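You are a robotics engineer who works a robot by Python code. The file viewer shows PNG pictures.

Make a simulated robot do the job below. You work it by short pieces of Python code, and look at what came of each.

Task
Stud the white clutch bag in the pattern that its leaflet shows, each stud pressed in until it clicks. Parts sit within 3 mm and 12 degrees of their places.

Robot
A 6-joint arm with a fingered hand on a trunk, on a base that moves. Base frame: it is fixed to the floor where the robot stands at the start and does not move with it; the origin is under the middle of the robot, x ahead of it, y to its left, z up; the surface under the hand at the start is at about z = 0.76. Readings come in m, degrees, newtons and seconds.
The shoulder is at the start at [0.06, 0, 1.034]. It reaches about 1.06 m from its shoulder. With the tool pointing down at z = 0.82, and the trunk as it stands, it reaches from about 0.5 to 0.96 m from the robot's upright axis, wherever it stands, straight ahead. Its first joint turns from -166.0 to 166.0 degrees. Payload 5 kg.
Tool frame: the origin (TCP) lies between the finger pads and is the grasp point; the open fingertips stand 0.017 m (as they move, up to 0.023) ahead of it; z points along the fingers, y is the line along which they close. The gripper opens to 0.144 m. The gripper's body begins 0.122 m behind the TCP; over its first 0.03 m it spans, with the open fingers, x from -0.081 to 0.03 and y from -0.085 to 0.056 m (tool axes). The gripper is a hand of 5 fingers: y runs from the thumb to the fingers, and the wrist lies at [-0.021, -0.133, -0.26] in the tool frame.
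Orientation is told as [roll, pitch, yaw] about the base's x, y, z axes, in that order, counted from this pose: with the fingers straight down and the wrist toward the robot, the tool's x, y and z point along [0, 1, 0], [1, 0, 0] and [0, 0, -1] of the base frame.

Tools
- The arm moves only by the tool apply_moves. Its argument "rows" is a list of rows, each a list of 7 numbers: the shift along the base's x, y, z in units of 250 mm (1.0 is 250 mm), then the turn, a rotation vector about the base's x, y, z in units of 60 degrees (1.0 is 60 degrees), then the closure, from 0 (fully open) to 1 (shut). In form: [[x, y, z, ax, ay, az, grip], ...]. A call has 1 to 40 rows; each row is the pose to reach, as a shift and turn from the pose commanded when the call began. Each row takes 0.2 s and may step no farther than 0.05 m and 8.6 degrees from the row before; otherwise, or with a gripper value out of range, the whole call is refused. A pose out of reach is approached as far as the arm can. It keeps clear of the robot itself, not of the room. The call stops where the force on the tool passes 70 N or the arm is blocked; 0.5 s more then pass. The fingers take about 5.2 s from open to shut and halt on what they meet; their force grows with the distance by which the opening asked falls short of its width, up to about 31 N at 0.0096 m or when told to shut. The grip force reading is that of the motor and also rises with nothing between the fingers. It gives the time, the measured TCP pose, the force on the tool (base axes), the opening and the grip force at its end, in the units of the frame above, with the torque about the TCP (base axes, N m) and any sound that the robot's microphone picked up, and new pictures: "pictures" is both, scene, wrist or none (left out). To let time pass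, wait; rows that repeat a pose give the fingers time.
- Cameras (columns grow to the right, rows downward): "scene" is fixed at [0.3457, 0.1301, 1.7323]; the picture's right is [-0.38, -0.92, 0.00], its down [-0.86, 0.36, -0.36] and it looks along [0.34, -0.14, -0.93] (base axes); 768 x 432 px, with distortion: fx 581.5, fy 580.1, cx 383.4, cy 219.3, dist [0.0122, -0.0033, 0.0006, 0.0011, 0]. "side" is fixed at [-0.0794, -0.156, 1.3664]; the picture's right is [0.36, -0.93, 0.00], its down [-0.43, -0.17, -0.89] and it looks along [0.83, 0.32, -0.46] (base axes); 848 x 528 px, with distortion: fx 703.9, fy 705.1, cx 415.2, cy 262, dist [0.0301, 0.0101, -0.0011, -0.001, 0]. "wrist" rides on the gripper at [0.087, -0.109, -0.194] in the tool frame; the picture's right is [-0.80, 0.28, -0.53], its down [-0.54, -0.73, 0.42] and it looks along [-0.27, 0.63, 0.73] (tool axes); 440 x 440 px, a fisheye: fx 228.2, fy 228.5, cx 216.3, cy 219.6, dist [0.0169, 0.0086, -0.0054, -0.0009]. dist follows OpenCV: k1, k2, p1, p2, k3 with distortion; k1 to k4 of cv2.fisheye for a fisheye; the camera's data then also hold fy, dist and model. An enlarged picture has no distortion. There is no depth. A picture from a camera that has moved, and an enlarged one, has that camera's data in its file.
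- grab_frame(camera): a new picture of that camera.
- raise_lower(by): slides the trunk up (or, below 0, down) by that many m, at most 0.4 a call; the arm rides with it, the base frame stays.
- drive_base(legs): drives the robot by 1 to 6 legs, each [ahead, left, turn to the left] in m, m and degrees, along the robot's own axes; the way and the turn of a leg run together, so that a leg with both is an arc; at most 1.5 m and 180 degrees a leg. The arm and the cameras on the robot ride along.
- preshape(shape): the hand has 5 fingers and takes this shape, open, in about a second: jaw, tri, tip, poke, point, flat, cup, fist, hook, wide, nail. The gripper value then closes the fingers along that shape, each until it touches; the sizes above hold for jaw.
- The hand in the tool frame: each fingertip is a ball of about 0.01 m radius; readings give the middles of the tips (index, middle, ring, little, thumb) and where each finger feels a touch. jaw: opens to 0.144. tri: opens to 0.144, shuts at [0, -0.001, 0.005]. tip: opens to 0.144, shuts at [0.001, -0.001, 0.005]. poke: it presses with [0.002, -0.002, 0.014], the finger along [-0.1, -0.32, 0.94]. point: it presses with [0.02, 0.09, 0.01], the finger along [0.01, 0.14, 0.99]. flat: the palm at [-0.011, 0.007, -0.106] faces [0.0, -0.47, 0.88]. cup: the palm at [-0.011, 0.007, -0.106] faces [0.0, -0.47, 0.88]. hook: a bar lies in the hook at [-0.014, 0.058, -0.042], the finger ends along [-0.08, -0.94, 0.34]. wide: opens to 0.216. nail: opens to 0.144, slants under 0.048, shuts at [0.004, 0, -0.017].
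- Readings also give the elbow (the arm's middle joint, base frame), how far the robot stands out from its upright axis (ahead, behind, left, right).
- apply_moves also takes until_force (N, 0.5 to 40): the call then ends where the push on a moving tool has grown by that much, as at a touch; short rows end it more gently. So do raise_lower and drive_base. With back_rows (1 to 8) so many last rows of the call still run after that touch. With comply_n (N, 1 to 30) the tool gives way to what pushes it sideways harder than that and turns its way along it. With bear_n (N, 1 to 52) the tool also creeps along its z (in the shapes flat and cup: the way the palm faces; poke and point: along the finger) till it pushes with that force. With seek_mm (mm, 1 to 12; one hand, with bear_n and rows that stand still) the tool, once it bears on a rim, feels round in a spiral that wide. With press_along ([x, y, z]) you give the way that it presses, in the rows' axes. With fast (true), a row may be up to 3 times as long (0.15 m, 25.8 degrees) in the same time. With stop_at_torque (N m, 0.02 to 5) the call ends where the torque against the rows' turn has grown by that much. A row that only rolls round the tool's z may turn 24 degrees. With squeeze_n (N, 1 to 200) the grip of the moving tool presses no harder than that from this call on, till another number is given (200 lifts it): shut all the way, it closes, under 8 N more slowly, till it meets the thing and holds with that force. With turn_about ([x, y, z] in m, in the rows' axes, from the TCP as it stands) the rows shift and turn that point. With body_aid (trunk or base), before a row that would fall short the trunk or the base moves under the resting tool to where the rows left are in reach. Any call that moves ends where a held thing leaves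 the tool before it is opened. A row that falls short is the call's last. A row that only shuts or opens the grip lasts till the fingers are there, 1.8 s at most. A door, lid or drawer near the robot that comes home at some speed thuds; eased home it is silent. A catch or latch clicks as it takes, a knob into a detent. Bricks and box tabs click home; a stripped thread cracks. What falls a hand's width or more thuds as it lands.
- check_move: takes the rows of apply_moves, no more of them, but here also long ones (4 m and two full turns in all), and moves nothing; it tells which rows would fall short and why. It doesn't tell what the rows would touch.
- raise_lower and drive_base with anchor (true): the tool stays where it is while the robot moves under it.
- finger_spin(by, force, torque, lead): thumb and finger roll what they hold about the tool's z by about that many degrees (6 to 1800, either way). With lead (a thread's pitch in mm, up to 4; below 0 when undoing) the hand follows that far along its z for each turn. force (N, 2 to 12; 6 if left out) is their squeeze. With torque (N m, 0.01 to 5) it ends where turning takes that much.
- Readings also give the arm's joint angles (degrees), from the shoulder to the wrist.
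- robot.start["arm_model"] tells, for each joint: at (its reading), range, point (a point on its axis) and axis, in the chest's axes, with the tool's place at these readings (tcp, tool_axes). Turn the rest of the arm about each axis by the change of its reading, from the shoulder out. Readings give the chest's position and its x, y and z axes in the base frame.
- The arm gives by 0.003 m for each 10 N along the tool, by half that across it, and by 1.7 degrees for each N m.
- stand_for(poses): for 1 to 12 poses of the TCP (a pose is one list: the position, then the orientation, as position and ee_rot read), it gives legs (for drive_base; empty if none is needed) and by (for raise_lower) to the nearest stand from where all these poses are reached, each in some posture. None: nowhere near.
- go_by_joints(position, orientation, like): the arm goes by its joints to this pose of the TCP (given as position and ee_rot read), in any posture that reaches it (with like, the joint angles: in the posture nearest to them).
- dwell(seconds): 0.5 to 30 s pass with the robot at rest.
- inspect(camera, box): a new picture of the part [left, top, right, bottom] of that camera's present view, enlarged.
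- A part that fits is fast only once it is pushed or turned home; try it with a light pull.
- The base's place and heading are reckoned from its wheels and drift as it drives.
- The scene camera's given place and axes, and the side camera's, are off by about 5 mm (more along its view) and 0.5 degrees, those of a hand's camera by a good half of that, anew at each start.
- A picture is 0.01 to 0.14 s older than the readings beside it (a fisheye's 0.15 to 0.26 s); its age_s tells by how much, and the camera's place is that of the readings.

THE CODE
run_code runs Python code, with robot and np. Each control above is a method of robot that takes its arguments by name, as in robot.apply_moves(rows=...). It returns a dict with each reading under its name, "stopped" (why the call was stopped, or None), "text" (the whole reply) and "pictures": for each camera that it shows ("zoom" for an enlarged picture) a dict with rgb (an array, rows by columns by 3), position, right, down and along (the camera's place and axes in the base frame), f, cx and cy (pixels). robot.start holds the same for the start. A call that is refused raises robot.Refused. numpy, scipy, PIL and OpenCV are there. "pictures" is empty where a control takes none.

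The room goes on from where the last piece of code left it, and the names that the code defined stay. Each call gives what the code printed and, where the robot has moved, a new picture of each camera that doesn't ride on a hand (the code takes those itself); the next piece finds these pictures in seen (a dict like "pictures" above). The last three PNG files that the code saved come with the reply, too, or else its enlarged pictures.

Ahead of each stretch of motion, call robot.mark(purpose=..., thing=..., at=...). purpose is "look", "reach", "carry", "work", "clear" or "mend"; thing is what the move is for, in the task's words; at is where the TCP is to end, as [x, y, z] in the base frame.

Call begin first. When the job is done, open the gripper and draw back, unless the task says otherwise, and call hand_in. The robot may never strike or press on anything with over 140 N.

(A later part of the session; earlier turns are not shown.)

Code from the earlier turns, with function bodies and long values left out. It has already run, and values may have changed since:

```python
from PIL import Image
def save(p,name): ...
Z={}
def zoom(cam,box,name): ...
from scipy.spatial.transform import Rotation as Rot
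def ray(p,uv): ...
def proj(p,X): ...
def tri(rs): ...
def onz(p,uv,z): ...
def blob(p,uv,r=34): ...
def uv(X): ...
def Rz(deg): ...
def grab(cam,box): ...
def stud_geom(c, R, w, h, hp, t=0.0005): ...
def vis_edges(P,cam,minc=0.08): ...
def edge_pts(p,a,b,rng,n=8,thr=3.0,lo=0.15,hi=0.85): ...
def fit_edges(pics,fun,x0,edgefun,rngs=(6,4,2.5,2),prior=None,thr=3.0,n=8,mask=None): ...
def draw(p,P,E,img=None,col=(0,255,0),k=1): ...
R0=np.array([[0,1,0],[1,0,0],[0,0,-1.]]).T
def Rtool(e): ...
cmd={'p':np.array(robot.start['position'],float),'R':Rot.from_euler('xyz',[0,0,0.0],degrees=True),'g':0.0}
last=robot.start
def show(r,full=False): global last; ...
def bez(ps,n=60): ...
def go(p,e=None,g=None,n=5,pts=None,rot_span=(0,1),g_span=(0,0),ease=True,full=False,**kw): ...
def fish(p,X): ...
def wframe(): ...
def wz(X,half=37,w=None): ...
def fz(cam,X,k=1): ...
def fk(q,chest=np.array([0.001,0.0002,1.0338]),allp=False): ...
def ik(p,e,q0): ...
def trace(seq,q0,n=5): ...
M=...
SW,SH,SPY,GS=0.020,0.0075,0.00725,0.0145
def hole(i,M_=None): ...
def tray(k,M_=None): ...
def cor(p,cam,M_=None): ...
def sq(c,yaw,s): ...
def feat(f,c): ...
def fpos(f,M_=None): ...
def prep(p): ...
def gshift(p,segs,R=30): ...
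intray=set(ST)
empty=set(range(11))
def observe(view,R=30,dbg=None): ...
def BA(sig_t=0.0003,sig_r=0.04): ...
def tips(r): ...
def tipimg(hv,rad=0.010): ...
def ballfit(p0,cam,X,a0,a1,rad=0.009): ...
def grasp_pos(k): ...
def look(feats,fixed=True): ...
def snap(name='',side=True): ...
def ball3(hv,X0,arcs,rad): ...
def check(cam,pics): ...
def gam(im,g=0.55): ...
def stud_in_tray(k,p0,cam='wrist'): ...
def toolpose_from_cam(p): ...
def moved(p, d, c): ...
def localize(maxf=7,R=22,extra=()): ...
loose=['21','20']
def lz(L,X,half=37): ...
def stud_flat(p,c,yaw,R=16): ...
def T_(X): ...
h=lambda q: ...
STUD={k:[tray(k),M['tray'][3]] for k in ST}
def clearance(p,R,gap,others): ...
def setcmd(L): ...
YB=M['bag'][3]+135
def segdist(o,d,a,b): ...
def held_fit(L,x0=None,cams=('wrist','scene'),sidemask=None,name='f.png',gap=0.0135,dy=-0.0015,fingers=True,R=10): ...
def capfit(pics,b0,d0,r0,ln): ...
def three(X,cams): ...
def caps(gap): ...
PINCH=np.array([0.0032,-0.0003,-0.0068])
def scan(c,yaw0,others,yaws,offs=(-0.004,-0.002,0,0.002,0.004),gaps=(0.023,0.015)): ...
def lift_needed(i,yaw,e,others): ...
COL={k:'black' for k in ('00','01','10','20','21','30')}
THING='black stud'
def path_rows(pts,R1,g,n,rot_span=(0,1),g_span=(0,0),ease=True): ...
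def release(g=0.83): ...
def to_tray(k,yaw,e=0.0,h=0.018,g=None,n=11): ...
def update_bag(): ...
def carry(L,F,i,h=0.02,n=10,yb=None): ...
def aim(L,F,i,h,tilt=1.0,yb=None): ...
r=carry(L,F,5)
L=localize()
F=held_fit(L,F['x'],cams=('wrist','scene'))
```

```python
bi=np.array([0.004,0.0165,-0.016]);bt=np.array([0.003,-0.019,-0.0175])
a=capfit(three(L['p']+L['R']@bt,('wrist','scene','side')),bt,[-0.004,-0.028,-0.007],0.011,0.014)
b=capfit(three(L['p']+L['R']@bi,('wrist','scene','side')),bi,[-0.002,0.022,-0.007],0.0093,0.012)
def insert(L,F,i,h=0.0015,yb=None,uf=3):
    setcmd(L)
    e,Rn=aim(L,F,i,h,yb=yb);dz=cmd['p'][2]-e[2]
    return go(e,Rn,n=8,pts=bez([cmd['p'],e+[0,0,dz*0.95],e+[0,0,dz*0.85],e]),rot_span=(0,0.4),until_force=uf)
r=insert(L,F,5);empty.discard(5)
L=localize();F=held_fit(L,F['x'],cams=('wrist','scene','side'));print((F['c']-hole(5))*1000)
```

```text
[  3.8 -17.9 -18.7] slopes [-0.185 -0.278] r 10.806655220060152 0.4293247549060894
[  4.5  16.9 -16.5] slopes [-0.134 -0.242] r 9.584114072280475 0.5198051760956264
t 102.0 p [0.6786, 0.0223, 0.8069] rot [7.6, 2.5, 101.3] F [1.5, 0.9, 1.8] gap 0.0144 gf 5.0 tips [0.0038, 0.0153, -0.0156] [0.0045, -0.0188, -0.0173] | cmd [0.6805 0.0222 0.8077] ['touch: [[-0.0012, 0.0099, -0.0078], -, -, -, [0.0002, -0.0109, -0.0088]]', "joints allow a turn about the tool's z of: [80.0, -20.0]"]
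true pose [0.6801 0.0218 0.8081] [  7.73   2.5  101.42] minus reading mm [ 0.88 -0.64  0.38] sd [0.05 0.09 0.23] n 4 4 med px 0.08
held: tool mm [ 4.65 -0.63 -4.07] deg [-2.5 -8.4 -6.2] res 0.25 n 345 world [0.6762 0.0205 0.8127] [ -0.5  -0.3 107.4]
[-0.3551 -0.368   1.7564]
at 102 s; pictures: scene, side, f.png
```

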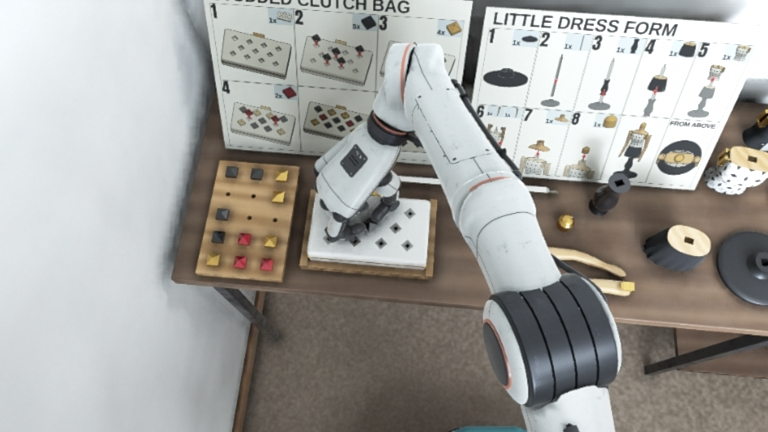

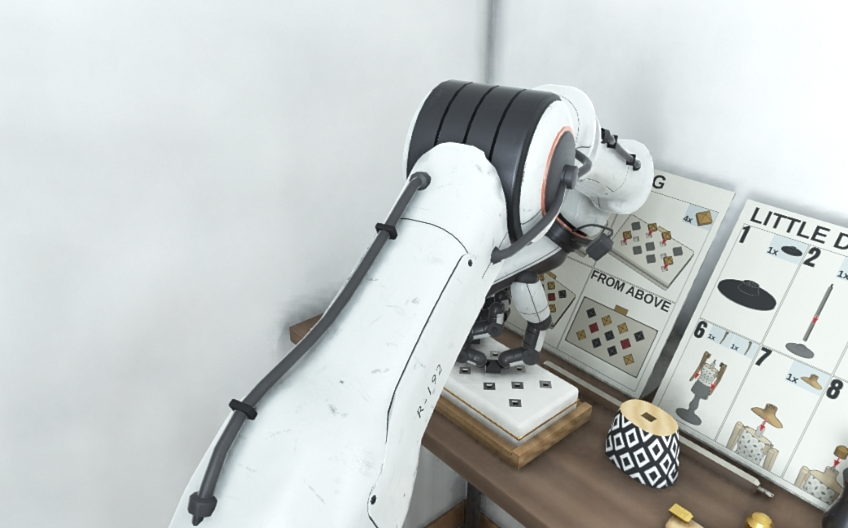

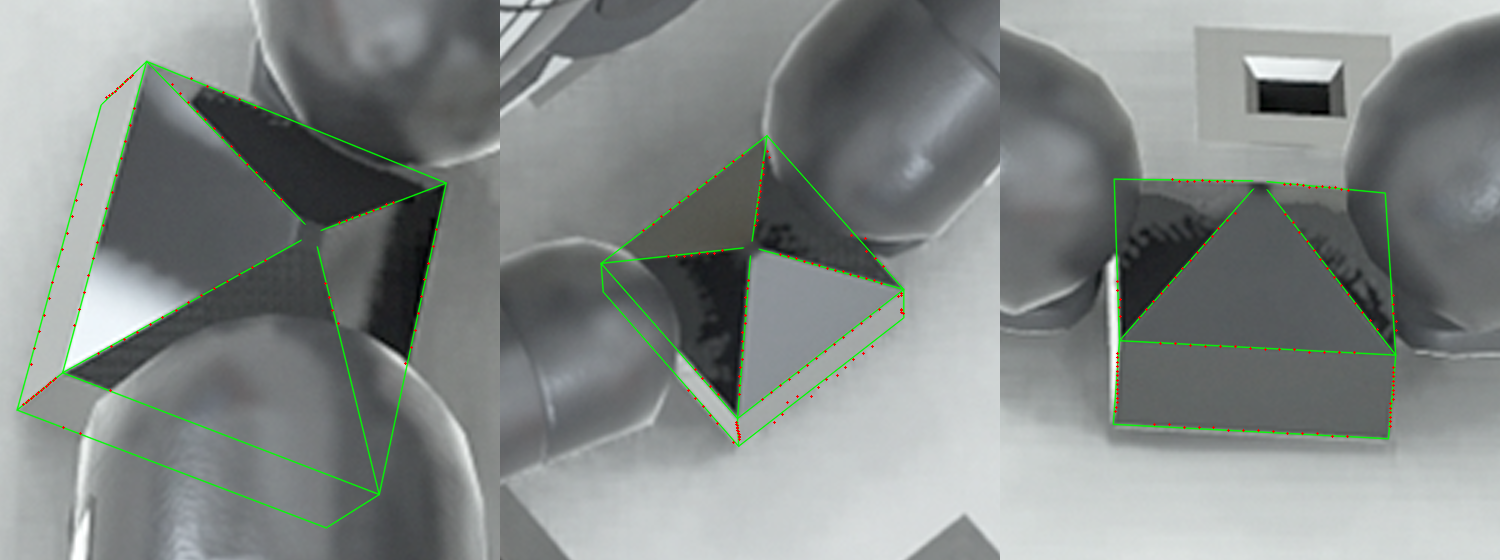

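```python
def press(i,d=0.007,uf=12,pull=0.0015):
    robot.mark(purpose='work',thing=THING,at=list(map(float,cmd['p']-[0,0,0.003])))
    s=cmd['p'].copy()
    r=go(s-[0,0,d],n=5,until_force=uf)
    ok='snap' in r['text'] or 'click' in r['text']
    if ok: go(s+[0,0,pull],n=3)
    print('CLICK' if ok else 'NO CLICK');return ok
setcmd(L)
ok=press(5)
L=localize();F=held_fit(L,np.r_[(hole(5)-L['p'])@L['R'],F['x'][3:]],cams=('wrist','side'));print((F['c']-hole(5))*1000)
```

```text
t 103.2 p [0.679, 0.0221, 0.8067] rot [7.5, 2.4, 101.2] F [-0.2, -0.4, 11.8] gap 0.0165 gf 5.2 tips [0.0051, 0.016, -0.0169] [0.0045, -0.0203, -0.0187] | cmd [0.6801 0.0218 0.8011] ['touch: [[-0.0013, 0.009, -0.0094], -, -, -, [0.0013, -0.0104, -0.0101]]', "joints allow a turn about the tool's z of: [80.0, -20.0]", 'heard: snap']
t 104.3 p [0.6796, 0.0231, 0.8064] rot [7.7, 2.5, 101.4] F [0.8, 0.5, -2.2] gap 0.0142 gf 5.5 tips [0.0045, 0.0159, -0.0154] [0.0043, -0.0189, -0.0174] | cmd [0.6801 0.0218 0.8096] ['touch: [[-0.0006, 0.0078, -0.0083], -, -, -, [-0.0013, -0.011, -0.0088]]', "joints allow a turn about the tool's z of: [80.0, -20.0]"]
CLICK
true pose [0.6802 0.0221 0.807 ] [  7.7    2.45 101.49] minus reading mm [ 1.74 -0.58 -1.43] sd [0.05 0.09 0.23] n 4 4 med px 0.05
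held: tool mm [ 4.54 -0.79 -3.77] deg [-1.7 -7.8 -6.2] res 0.25 n 216 world [0.6765 0.0207 0.8114] [  0.    0.3 107.5]
[-0.0728 -0.2224  0.4255]
at 104 s; pictures: scene, side, f.png
```

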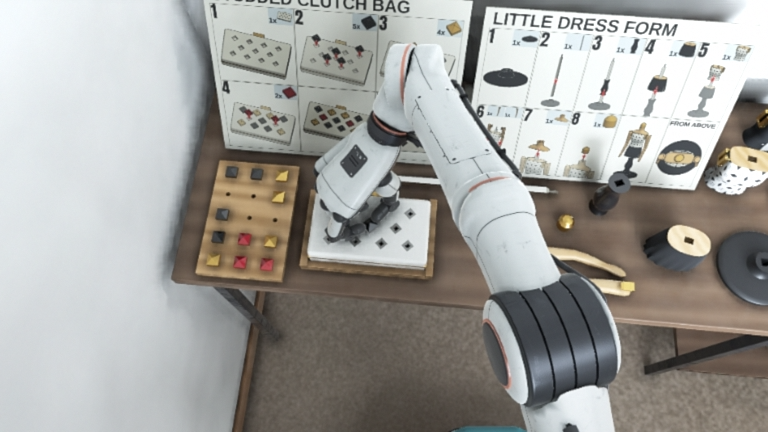

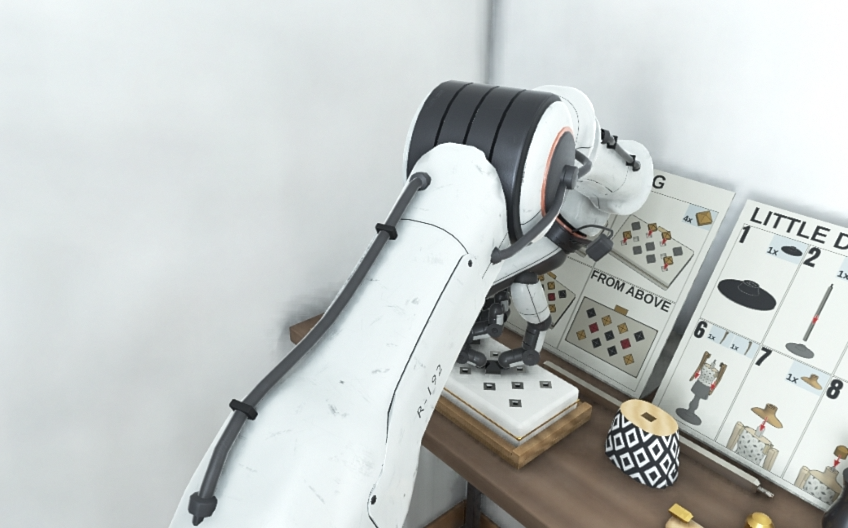

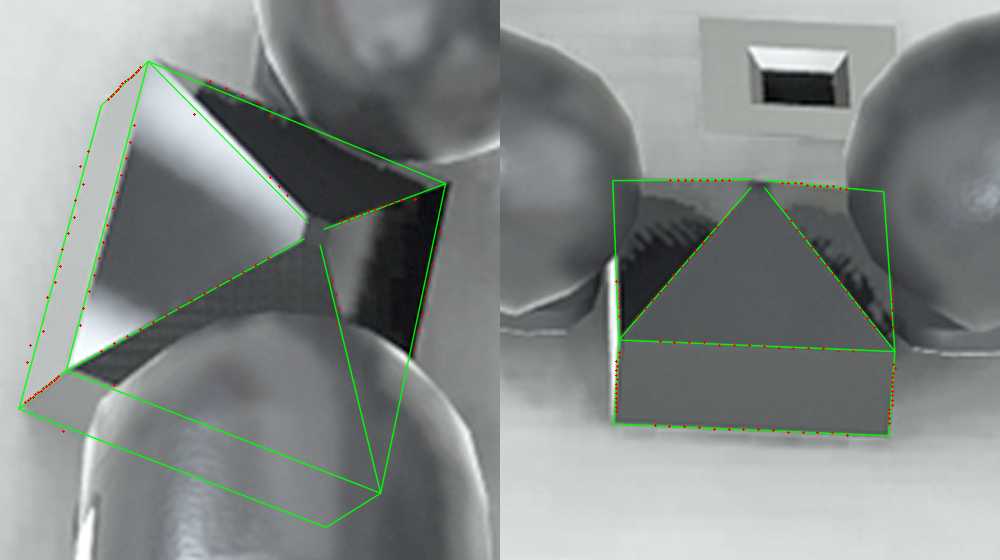

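```python
def caps(gap):
    bt=np.array([0.003,-(gap/2+0.0115),-0.0180]);bi=np.array([0.004,gap/2+0.0105,-0.0164])
    return {'thumb':(bt,bt+[-0.0055,-0.030,-0.008],0.011,0.0115),'index':(bi,bi+[-0.003,0.022,-0.005],0.0094,0.0098)}
setcmd(L);cmd['p']+=[0,0,0.0025]
release()
r=to_tray('20',52,e=-0.002)
L=localize();update_bag()
def descend(k,yaw,e=0.0,h=0.0,ey=0.0):
    global L
    c,y,im=stud_flat(lz(L,STUD[k][0]),*STUD[k]);print('in tool mm',T_(c))
    if np.linalg.norm(c-STUD[k][0])<0.003: STUD[k]=[c,y]
    c=STUD[k][0];setcmd(L)
    gp=c-Rtool([0,0,yaw])@(PINCH+[e,ey,0])+[0,0,h];dz=cmd['p'][2]-gp[2]
    r=go(gp,[0,0,yaw],n=6,pts=bez([cmd['p'],gp+[0,0,dz*0.85],gp]),until_force=2.5)
    if k not in loose: loose.append(k)
    L=localize();print('stud in tool mm',T_(c));return r
r=descend('20',52,-0.002,0.003);hv=snap()
```

```text
t 105.8 p [0.6793, 0.0213, 0.8087] rot [7.6, 2.4, 101.2] F [0.6, -0.2, 0.8] gap 0.0248 gf 0.1 tips [0.0032, 0.0229, -0.0161] [0.0026, -0.0243, -0.0178] | cmd [0.6802 0.0221 0.8095] ['mean force: [0.17, 0.18, -0.57]', "joints allow a turn about the tool's z of: [80.0, -20.0]"]
t 108.7 p [0.8091, 0.2488, 0.7839] rot [0.1, 0.2, 52.0] F [0.8, 0.7, 0.2] gap 0.0247 gf 0.0 tips [0.0032, 0.0229, -0.0161] [0.0026, -0.0243, -0.0178] | cmd [0.8098 0.2478 0.7865] ["joints allow a turn about the tool's z of: [20.0, -30.0]"]
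true pose [0.8076 0.2493 0.7845] [ 0.22  0.39 51.93] minus reading mm [-1.58  0.32 -0.95] sd [0.04 0.03 0.14] n 9 7 med px 0.05
bag moved mm [-0.63 -0.33] deg 0.08 n 15 med res mm 0.02
stud [  0.8077   0.2486 -27.9342] off mm [-0.97  0.32] res 0.25
in tool mm [-0.6 -0.4  9.2]
t 110.3 p [0.81, 0.2467, 0.7727] rot [-0.2, -0.3, 51.9] F [0.6, 0.5, 0.8] gap 0.0247 gf 0.1 tips [0.0032, 0.0229, -0.0161] [0.0026, -0.0243, -0.0178] | cmd [0.8089 0.2481 0.7715] ["joints allow a turn about the tool's z of: [20.0, -30.0]"]
true pose [0.8093 0.2469 0.7729] [-0.22 -0.16 51.98] minus reading mm [ 0.28 -0.67  0.65] sd [0.04 0.02 0.12] n 9 7 med px 0.07
stud in tool mm [ 2.3  0.4 -2.3]
at 110 s; pictures: scene, side, s.png
```

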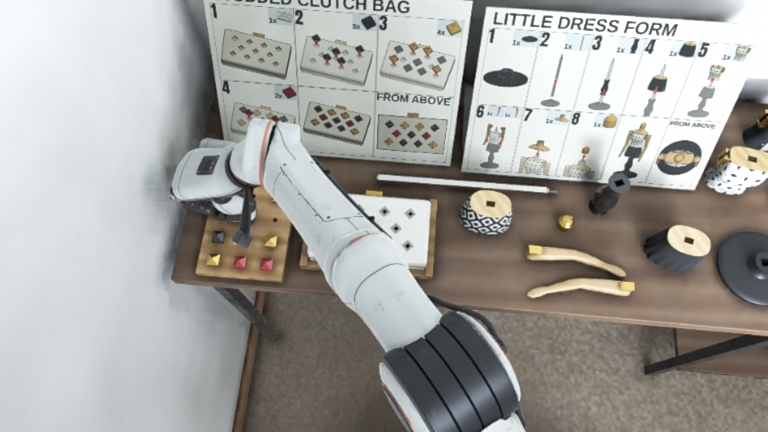

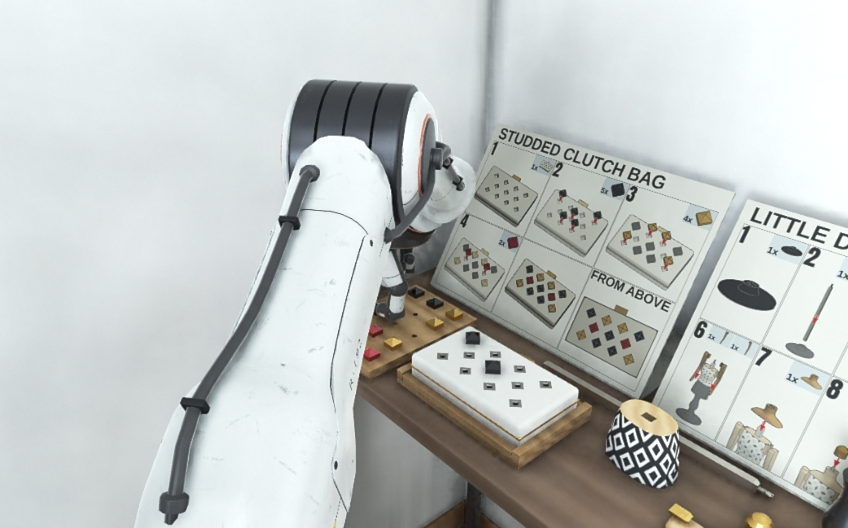

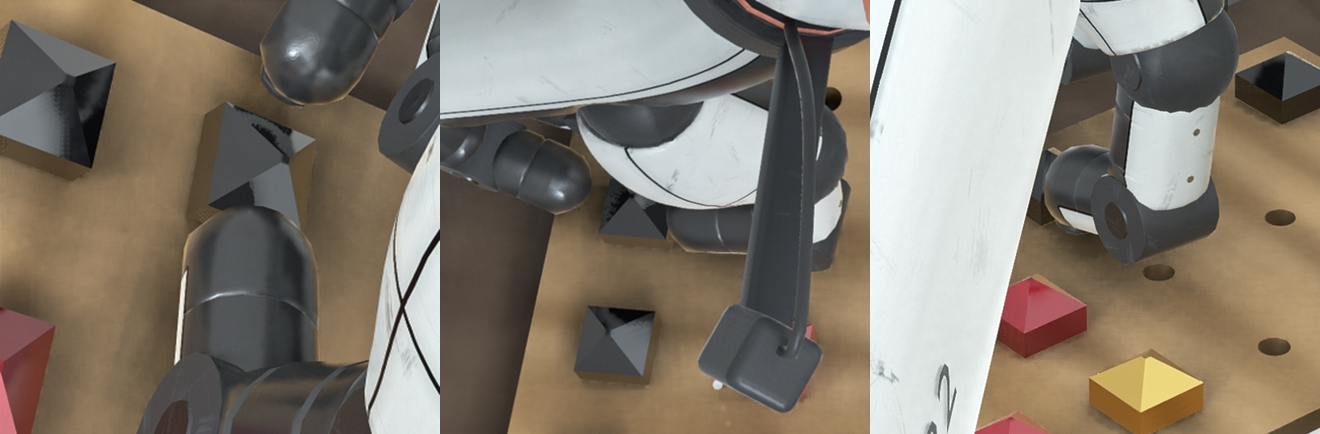

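```python
def grip(k,zt,i):
    # finish the descent (stud underside to tool z=zt), shut, lift out of the hole
    global L,F,THING
    THING=COL[k]+' stud'
    s=T_(STUD[k][0])/1000;dz=min(0,zt-s[2]);setcmd(L)
    if dz<-0.0005 and not last['stopped']: rows=[[0,0,dz/0.25,0,0,0,cmd['g']],[0,0,dz/0.25,0,0,0,1.0]];cmd['p']=cmd['p']+[0,0,dz];s[2]+=dz
    else: rows=[[0,0,0,0,0,0,1.0]]
    cmd['g']=1.0;show(robot.apply_moves(rows=[[float(v) for v in r_] for r_ in rows],squeeze_n=5))
    if not(0.011<last['finger_gap']<0.02 and last['grasp_force']>3): print('DOUBT');return False
    robot.mark(purpose='carry',thing=THING,at=list(map(float,hole(i)+[0.003,0.001,-0.005])))
    intray.discard(k);yw=-((STUD[k][1]-L['e'][2]+45)%90-45)
    go(cmd['p']+[0,0,0.018],n=4)
    L=localize();F=best_fit(L,[s[0],-0.0008,s[2],0,0,yw*0.4-2]);return True
import io,contextlib
def best_fit(L,x0,cams=('wrist',)):
    best=None
    for d in ([0,0,0],[0,-8,0],[0,8,0],[0,0,5],[0,0,-5],[0,-16,0]):
        buf=io.StringIO()
        with contextlib.redirect_stdout(buf): F=held_fit(L,np.array(x0)+np.r_[0,0,0,d],cams=cams[:1],R=14)
        t=buf.getvalue();m=float(t.split('res ')[1].split()[0]);n=int(t.split(' n ')[1].split()[0])
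        sc=n-60*max(m-0.25,0)
        if best is None or sc>best[0]: best=(sc,F['x'])
        if sc>=105: break
    return held_fit(L,best[1],cams=cams,R=2)
grip('20',-0.0037,9)
```

```text
t 111.7 p [0.8097, 0.2469, 0.7722] rot [-0.2, -0.4, 51.9] F [0.1, -0.7, 1.2] gap 0.0128 gf 5.1 tips [0.0046, 0.0159, -0.0153] [0.0035, -0.0198, -0.017] | cmd [0.8093 0.2469 0.7715] ['touch: [[-0.0011, 0.0092, -0.0082], -, -, -, [0.0032, -0.0121, -0.0099]]', "joints allow a turn about the tool's z of: [20.0, -30.0]"]
t 112.8 p [0.8103, 0.2469, 0.7883] rot [-0.2, -0.4, 51.9] F [1.7, -0.3, -0.3] gap 0.0125 gf 5.6 tips [0.0034, 0.0162, -0.0155] [0.0035, -0.0198, -0.017] | cmd [0.8093 0.2469 0.7895] ['touch: [[-0.0018, 0.0082, -0.0072], -, -, -, [-0.002, -0.0126, -0.0075]]', "joints allow a turn about the tool's z of: [20.0, -30.0]"]
true pose [0.8093 0.2472 0.7869] [-0.27 -0.2  51.93] minus reading mm [-0.47 -0.55 -0.6 ] sd [0.04 0.03 0.14] n 9 7 med px 0.05
held: tool mm [ 1.99 -1.39 -3.5 ] deg [-1.5 -7.1 -6.4] res 0.03 n 106 world [0.8068 0.2473 0.7904] [-7.4 -1.3 58.4]
at 113 s; pictures: scene, side, f.png
```

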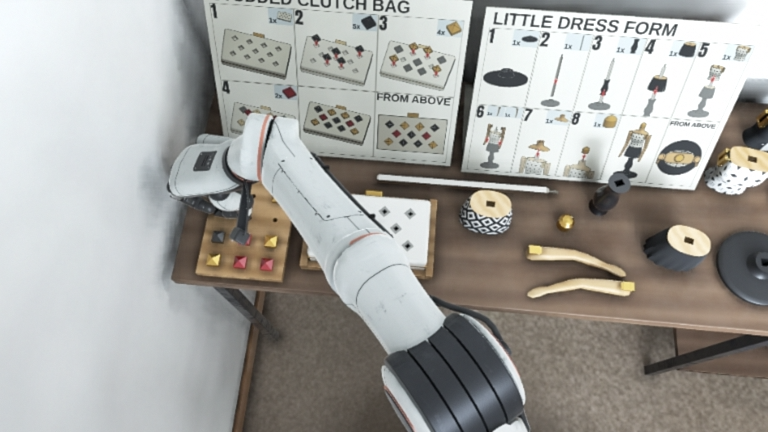

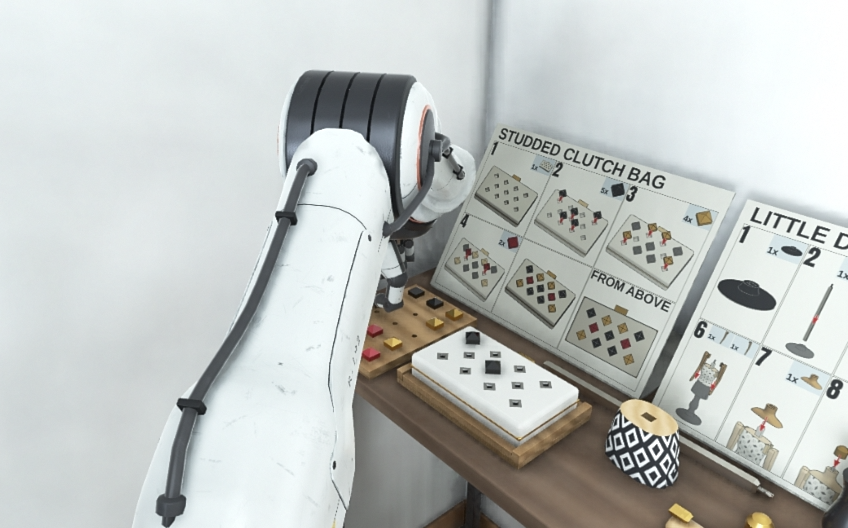

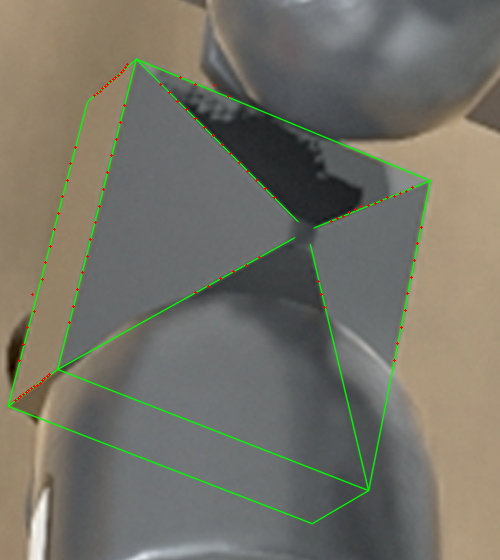

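```python
setcmd(L)
r=carry(L,F,9);print(r['joint angles'])
L=localize();F=held_fit(L,F['x'],cams=('wrist','side'));print('tip-hole',(F['c']+F['R']@[0,0,-0.0083]-hole(9))*1000)
```

```text
t 115.7 p [0.6418, 0.0167, 0.8295] rot [7.0, 1.8, 101.3] F [0.8, 0.8, -0.1] gap 0.0122 gf 5.3 tips [0.0041, 0.0167, -0.015] [0.0027, -0.0196, -0.018] | cmd [0.6413 0.0161 0.8272] ['touch: [[-0.002, 0.0086, -0.0066], -, -, -, [-0.0029, -0.0105, -0.0065]]', "joints allow a turn about the tool's z of: [80.0, -20.0]"]
[8.4, 46.6, 0.0, 71.6, 0.6, 99.1, -147.6]
true pose [0.6427 0.0148 0.8284] [  7.09   1.83 101.4 ] minus reading mm [ 1.19 -1.9  -1.12] sd [0.11 0.11 0.37] n 2 2 med px 0.02
held: tool mm [ 1.28 -0.58 -2.74] deg [ 0.8 -6.6 -6.4] res 0.45 n 211 world [0.6419 0.0142 0.8313] [  0.7   2.2 107.9]
tip-hole [ 1.8374 -0.6945 12.0483]
at 116 s; pictures: scene, side, f.png
```

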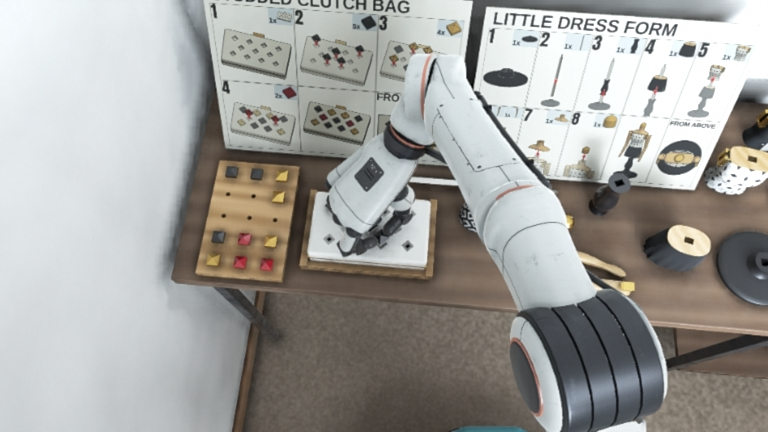

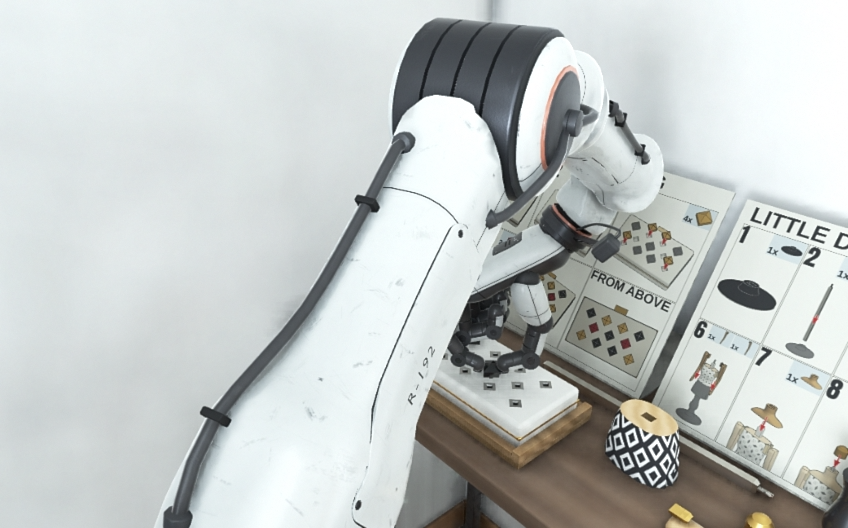

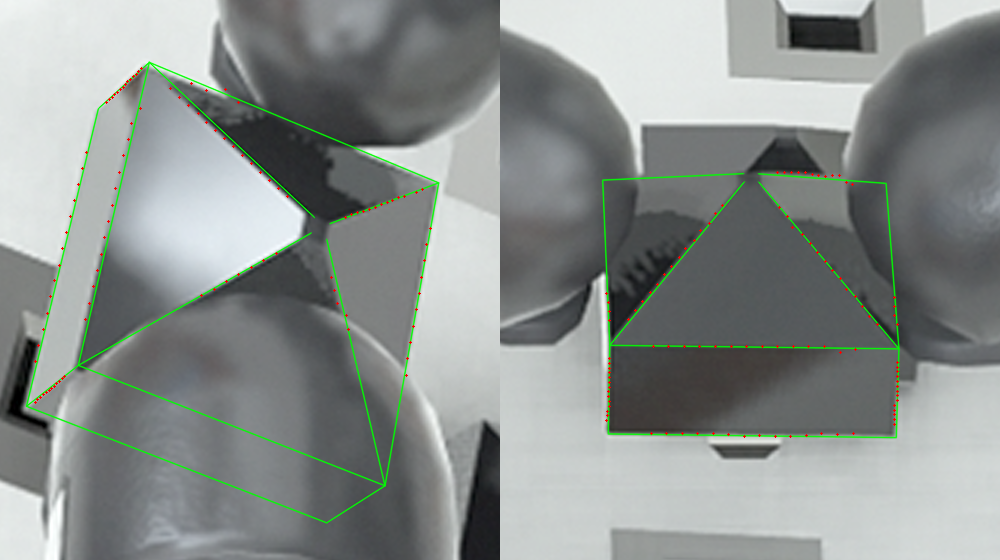

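```python
update_bag()
Fw=held_fit(L,[0.002,-0.0014,-0.0035,-1.5,-7.1,-6.4],cams=('wrist',))
F=held_fit(L,F['x'],cams=('scene','side'),R=4);print('tip-hole',(F['c']+F['R']@[0,0,-0.0083]-hole(9))*1000)
```

```text
bag moved mm [0.02 0.03] deg -0.0 n 7 med res mm 0.02
held: tool mm [ 1.51 -1.13 -3.23] deg [ 1.  -7.4 -6.4] res 0.09 n 108 world [0.6418 0.0136 0.8319] [ -0.1   2.4 107.9]
held: tool mm [ 1.35 -0.49 -3.  ] deg [ 0.8 -7.1 -6.5] res 0.24 n 223 world [0.6418 0.0142 0.8316] [  0.2   2.3 107.9]
tip-hole [ 1.8442 -0.6376 12.3184]
at 116 s; pictures: f.png
```

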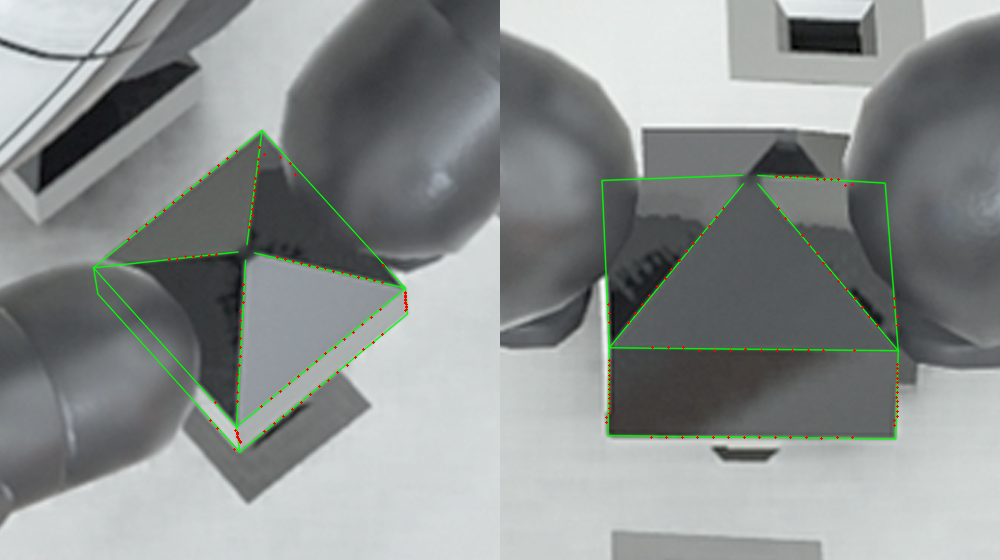

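```python
placed=[0,5]
_feat,_fpos=feat,fpos
def feat(f,c):
    if isinstance(f,str) and f[0]=='b': return stud_geom(c,Rz(M['bag'][3]+135),SW,SH,SPY),(lambda P,cam:vis_edges(P,cam,0.15))
    return _feat(f,c)
def fpos(f,M_=None):
    if isinstance(f,str) and f[0]=='b': return hole(int(f[1:]),M_)
    return _fpos(f,M_)
_localize=localize
def localize(**kw):
    global intray
    keep=intray;intray=keep|{'b%d'%i for i in placed}
    try: return _localize(**kw)
    finally: intray=keep
def after(F,L0,L1,cams):
    return held_fit(L1,F['x'],cams=cams,R=8)
L0=L;r=insert(L,F,9);empty.discard(9)
L=localize();F=held_fit(L,F['x'],cams=('scene','side'));d=(F['c']-hole(9))*1000;print(d)
if d[2]<3.5 and np.hypot(d[0],d[1])<1.2:
    setcmd(L);ok=press(9,d=0.0045+d[2]/1000,pull=0.0005)
    L=localize();F=held_fit(L,np.r_[(hole(9)-L['p'])@L['R'],F['x'][3:]],cams=('scene','side'));print((F['c']-hole(9))*1000)
```

```text
t 117.5 p [0.6398, 0.0161, 0.8106] rot [7.0, -0.3, 101.1] F [-0.7, 1.0, 0.2] gap 0.0123 gf 4.7 tips [0.0041, 0.0167, -0.015] [0.0027, -0.0196, -0.018] | cmd [0.6409 0.0153 0.8093] ['touch: [[-0.0022, 0.0095, -0.0068], -, -, -, [-0.0028, -0.0113, -0.007]]', "joints allow a turn about the tool's z of: [80.0, -20.0]"]
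true pose [0.6411 0.0152 0.8116] [  7.03  -0.27 101.02] minus reading mm [ 1.08 -0.3   1.18] sd [0.11 0.1  0.33] n 2 2 med px 0.04
held: tool mm [ 1.31 -0.79 -1.89] deg [ 1.3 -6.3 -6. ] res 0.25 n 230 world [0.6402 0.0142 0.8136] [  0.7   0.6 107.1]
[ 0.1797 -0.3313  2.6374]
t 118.6 p [0.6411, 0.0163, 0.8071] rot [7.0, -0.5, 101.0] F [-2.2, 2.5, 7.5] gap 0.0137 gf 4.7 tips [0.0038, 0.0166, -0.0161] [0.0025, -0.0193, -0.0188] | cmd [0.6411 0.0152 0.8045] ['touch: [[-0.0007, 0.0087, -0.0081], -, -, -, [-0.0014, -0.0106, -0.0083]]', "joints allow a turn about the tool's z of: [80.0, -20.0]", 'heard: snap']
t 119.6 p [0.6396, 0.0158, 0.8087] rot [7.0, -0.2, 101.0] F [1.4, 1.9, -1.9] gap 0.0123 gf 4.6 tips [0.0039, 0.0161, -0.0149] [0.0022, -0.0188, -0.0183] | cmd [0.6411 0.0152 0.8121] ['touch: [[-0.0027, 0.0088, -0.0054], -, -, -, [-0.0018, -0.0108, -0.0077]]', "joints allow a turn about the tool's z of: [80.0, -20.0]"]
CLICK
true pose [0.6409 0.0153 0.8085] [  7.01  -0.28 101.09] minus reading mm [ 0.79 -0.37 -1.4 ] sd [0.11 0.09 0.32] n 2 2 med px 0.04
held: tool mm [ 1.35 -0.51 -2.95] deg [ 0.8 -6.8 -6.4] res 0.25 n 227 world [0.6401 0.0145 0.8115] [  0.2   0.1 107.5]
[ 0.0287 -0.0151  0.5526]
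at 120 s; pictures: scene, side, f.png
```

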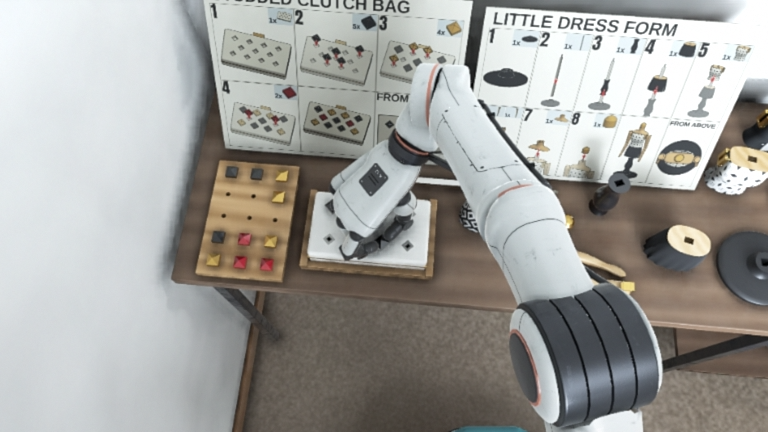

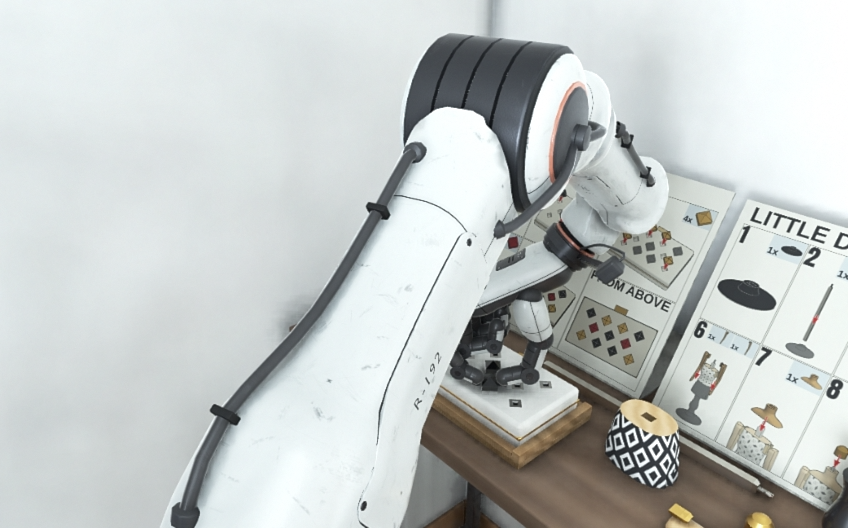

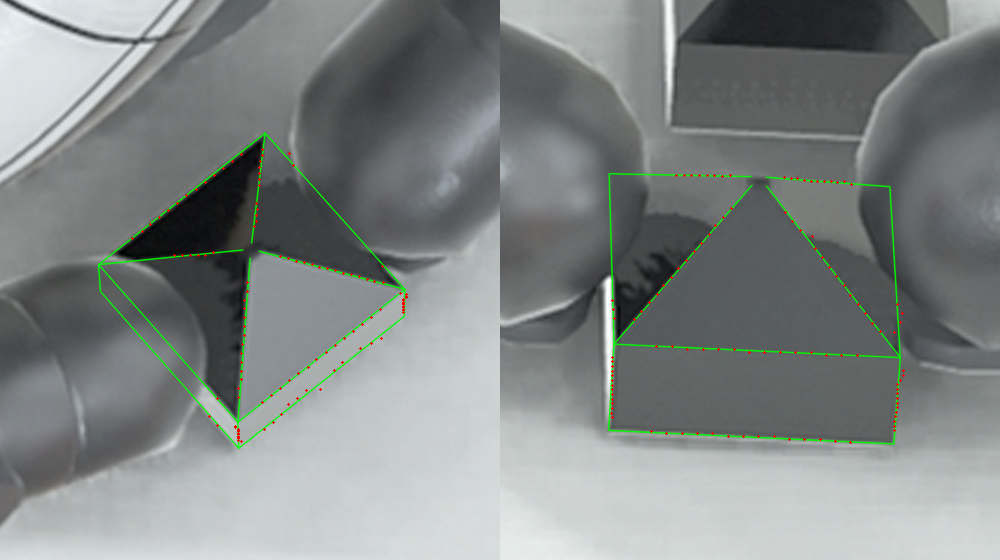

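```python
placed.append(9)
ps=cor(Z['leaf_scene'],'scene');pd_=cor(Z['leaf_side'],'side');LP=[]
for a,b in (((511,318),(455,362)),((625,327),(545,405)),((508,361),(436,404)),((621,370),(527,450)),((328,278),(339,280)),((320,312),(320,307)),((52,8),(271,38)),((90,379),(153,316))):
    X,e=tri([ray(ps,a),ray(pd_,b)]);LP.append(uv(X));print(uv(X),round(e[0]*1000,2))
LP=np.array(LP);co=np.linalg.lstsq(np.c_[LP[:,0],LP[:,2]-0.76,np.ones(len(LP))],LP[:,1],rcond=None)[0];print(co)
for k,gone,yaws in (('30',[],(38,42,72,76,80)),('00',[],(36,40,44)),('01',[],(36,40,44,-27))):
    print(k);scan(STUD[k][0],STUD[k][1],[STUD[j] for j in intray if j!=k and j not in gone],yaws)
qn=np.array(last['joint angles']);cur=(L['p'],L['e'])
Rrel=Rz(-YB)@L['R']
def bagpose(i,yb,h=0.0):
    R=Rz(M['bag'][3]+yb)@Rrel;return hole(i)+[0,0,h]-R@[0.002,-0.001,-0.0035],Rot.from_matrix(R@R0.T).as_euler('xyz',degrees=True).round(1)
for k,y in (('00',40),('01',-27.6),('30',78)):
    print(k);t=(STUD[k][0],[0,0,y]);trace([cur,(t[0]+[0,0,0.05],t[1]),t,(t[0]+[0,0,0.05],t[1]),bagpose(8,45,0.04),bagpose(8,45)],qn,12)
t=(STUD['12'][0],[0,0,62]);trace([cur,t,bagpose(2,45,0.04),bagpose(2,45)],qn,12)
```

```text
[0.0186 0.1857 0.8343] 0.1
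[0.0977 0.1857 0.8345] 0.26
[0.0179 0.1692 0.8027] 0.37
[0.0984 0.1699 0.8023] 0.37
[-0.1087  0.1964  0.8504] 0.22
[-0.1152  0.1829  0.8268] 0.35
[-0.2757  0.2797  1.0011] 1.09
[-0.2919  0.1557  0.7518] 0.22
[-0.0287  0.5025  0.1494]
30
  yaw 38 skew -24 [-0.8, -2.1, -3.1, -4.0, -4.9]
  yaw 42 skew -20 [-2.4, -3.3, -4.2, -5.1, -6.0]
  yaw 72 skew 10 [-6.2, -5.5, -4.7, -4.0, -3.3]
  yaw 76 skew 14 [-5.2, -4.4, -3.7, -3.0, -2.0]
  yaw 80 skew 18 [-4.3, -3.5, -2.7, -1.7, -0.3]
00
  yaw 36 skew -26 [0.1, -1.3, -2.5, -3.4, -4.3]
  yaw 40 skew -22 [-1.6, -2.7, -3.6, -4.5, -5.4]
  yaw 44 skew -18 [-3.0, -3.9, -4.8, -5.7, -6.6]
01
  yaw 36 skew -26 [-2.8, -1.4, -2.5, -3.4, -4.3]
  yaw 40 skew -22 [-3.9, -3.0, -3.6, -4.5, -5.4]
  yaw 44 skew -18 [-4.9, -4.1, -4.8, -5.7, -6.6]
  yaw -27 skew 1 [22.7, 22.3, 20.5, 18.6, 16.8]
00
[0.881 0.209 0.825] [0, 0, 40] [ -8.  63.   0.  42.  13.  53. -60.] 0.0 0.051 0.051
[0.881 0.209 0.775] [0, 0, 40] [ -8.  67.   0.  43.  16.  48. -61.] 0.0 0.052 0.051
[0.881 0.209 0.825] [0, 0, 40] [ -8.  63.   0.  42.  13.  53. -60.] 0.0 0.051 0.051
[0.662 0.052 0.847] [ 7.  -0.3 11.1] [  3.  19.   0. 114.  47.  21. -63.] 0.0 0.04 0.04
[0.662 0.052 0.807] [ 7.  -0.3 11.1] [  3.  24.   0. 115.  62.  18. -78.] 0.0 0.033 0.033
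01
[0.86  0.168 0.825] [0, 0, -27.6] [-17.  54.   0.  58. -51.  53.  52.] 0.0 0.069 0.049
[0.86  0.168 0.775] [0, 0, -27.6] [-17.  58.   0.  59. -52.  49.  57.] 0.0 0.068 0.068
[0.86  0.168 0.825] [0, 0, -27.6] [-17.  54.   0.  58. -51.  53.  52.] 0.0 0.069 0.068
[0.662 0.052 0.847] [ 7.  -0.3 11.1] [  3.  19.   0. 114.  47.  21. -63.] 0.0 0.04 0.03
[0.662 0.052 0.807] [ 7.  -0.3 11.1] [  3.  24.   0. 115.  62.  18. -78.] 0.0 0.033 0.033
30
[0.77  0.267 0.825] [0, 0, 78] [ -11.   57.    0.   54.   21.   70. -105.] 0.0 0.068 0.068
[0.77  0.267 0.775] [0, 0, 78] [ -11.   60.    0.   55.   24.   66. -107.] 0.0 0.069 0.068
[0.77  0.267 0.825] [0, 0, 78] [ -11.   57.    0.   54.   21.   70. -105.] 0.0 0.068 0.068
[0.662 0.052 0.847] [ 7.  -0.3 11.1] [  3.  19.   0. 114.  47.  21. -63.] 0.0 0.04 0.04
[0.662 0.052 0.807] [ 7.  -0.3 11.1] [  3.  24.   0. 115.  62.  18. -78.] 0.0 0.033 0.033
[0.801 0.147 0.775] [0, 0, 62] [  -2.   57.    0.   61.   27.   59. -101.] 0.0 0.075 0.075
[ 0.693 -0.014  0.847] [ 7.  -0.3 11.1] [ 10.  24.   0. 106.  44.  27. -69.] 0.0 0.053 0.053
[ 0.693 -0.014  0.807] [ 7.  -0.3 11.1] [ 10.  28.   0. 107.  54.  24. -78.] 0.0 0.046 0.046
at 120 s; pictures: none, as the robot has not moved
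```

```python
cmd['p']=L['p']+[0,0,0.003];cmd['R']=Rot.from_euler('xyz',L['e'],degrees=True)
release()
r=to_tray('30',79,e=0.001)
update_bag();L=localize()
r=descend('30',79,0.001,0.002);hv=snap()
```

```text
t 121.1 p [0.6398, 0.0153, 0.8115] rot [7.0, -0.2, 101.0] F [0.1, 0.0, 0.4] gap 0.0253 gf 0.2 tips [0.0035, 0.023, -0.0147] [0.0033, -0.0244, -0.0183] | cmd [0.6409 0.0153 0.8115] ['mean force: [-0.02, 0.32, -0.65]', "joints allow a turn about the tool's z of: [80.0, -20.0]"]
t 124.2 p [0.7731, 0.2674, 0.786] rot [0.1, -0.4, 78.5] F [0.2, 0.5, 1.0] gap 0.0253 gf 0.0 tips [0.0035, 0.023, -0.0147] [0.0033, -0.0244, -0.0183] | cmd [0.7738 0.2667 0.7865] ["joints allow a turn about the tool's z of: [40.0, -20.0]"]
bag moved mm [ 0.01 -0.01] deg 0.0 n 14 med res mm 0.02
true pose [0.7724 0.2672 0.7852] [ 0.18 -0.25 78.6 ] minus reading mm [0.51 0.49 0.08] sd [0.04 0.03 0.11] n 6 6 med px 0.06
stud [  0.7696   0.2672 -27.5542] off mm [ 0.03 -0.  ] res 0.0
in tool mm [ 2.7 -0.7  9.9]
t 125.7 p [0.7746, 0.2673, 0.7709] rot [-0.2, -0.1, 79.0] F [0.6, 0.4, 1.0] gap 0.0253 gf 0.0 tips [0.0035, 0.023, -0.0147] [0.0033, -0.0244, -0.0183] | cmd [0.7738 0.2667 0.7705] ['touch: [-, -, -, -, [0.0059, -0.0393, -0.0132]]', "joints allow a turn about the tool's z of: [50.0, -10.0]"]
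true pose [0.7736 0.2667 0.7707] [-0.01  0.05 79.11] minus reading mm [-0.08 -1.6  -0.07] sd [0.05 0.03 0.1 ] n 6 6 med px 0.07
stud in tool mm [ 4.  -0.3 -4.6]
at 126 s; pictures: scene, side, s.png
```

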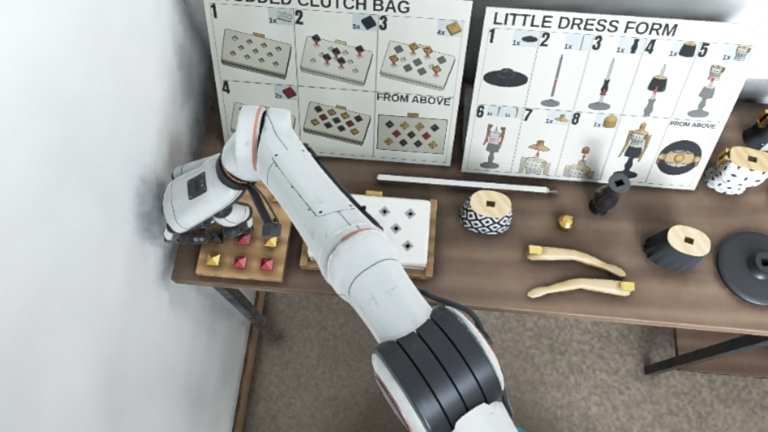

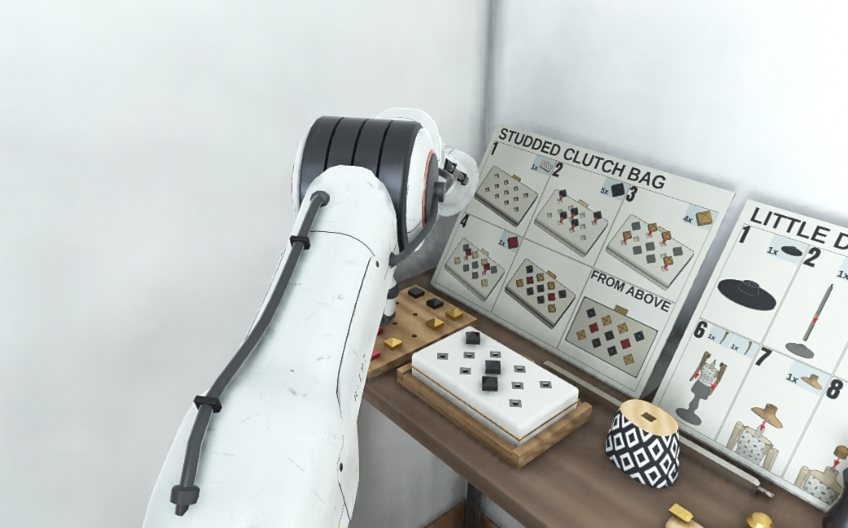

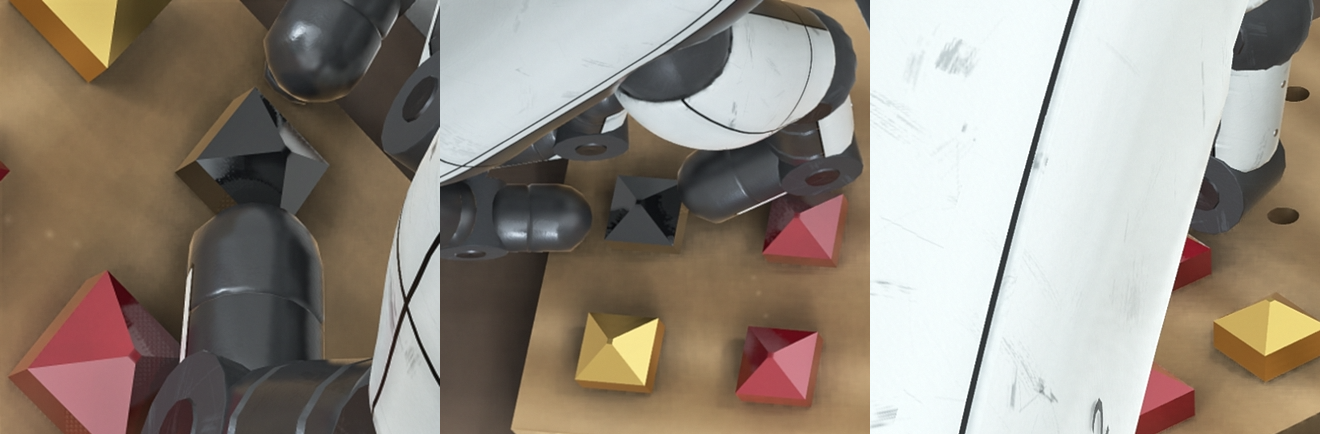

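```python
loose.append('31')
grip('30',-0.004,3)
```

```text
t 126.8 p [0.7747, 0.2673, 0.7711] rot [-0.2, -0.1, 79.0] F [1.1, -0.6, 1.8] gap 0.0137 gf 4.6 tips [0.0054, 0.0163, -0.0155] [0.0024, -0.0204, -0.0181] | cmd [0.7736 0.2667 0.7707] ['mean force: [0.23, -0.31, 0.69]', 'touch: [[0.0053, 0.0088, -0.011], -, -, -, [-0.0013, -0.0122, -0.0082]]', "joints allow a turn about the tool's z of: [50.0, -10.0]"]
t 128.0 p [0.7748, 0.2674, 0.7886] rot [-0.2, -0.1, 79.0] F [-0.8, -0.1, 0.9] gap 0.0119 gf 4.4 tips [0.0042, 0.0156, -0.015] [0.0038, -0.0206, -0.0184] | cmd [0.7736 0.2667 0.7887] ['touch: [[0.0001, 0.0086, -0.0073], -, -, -, [-0.0026, -0.0112, -0.0063]]', "joints allow a turn about the tool's z of: [50.0, -10.0]"]
true pose [0.7747 0.2668 0.7882] [-0.17  0.02 79.12] minus reading mm [ 0.4   0.52 -0.43] sd [0.04 0.04 0.11] n 6 6 med px 0.08
held: tool mm [ 4.51 -0.82 -3.19] deg [ 2.  -8.8  3.5] res 0.07 n 118 world [0.7701 0.2669 0.7914] [-9.1  1.7 75.5]
at 128 s; pictures: scene, side, f.png
```

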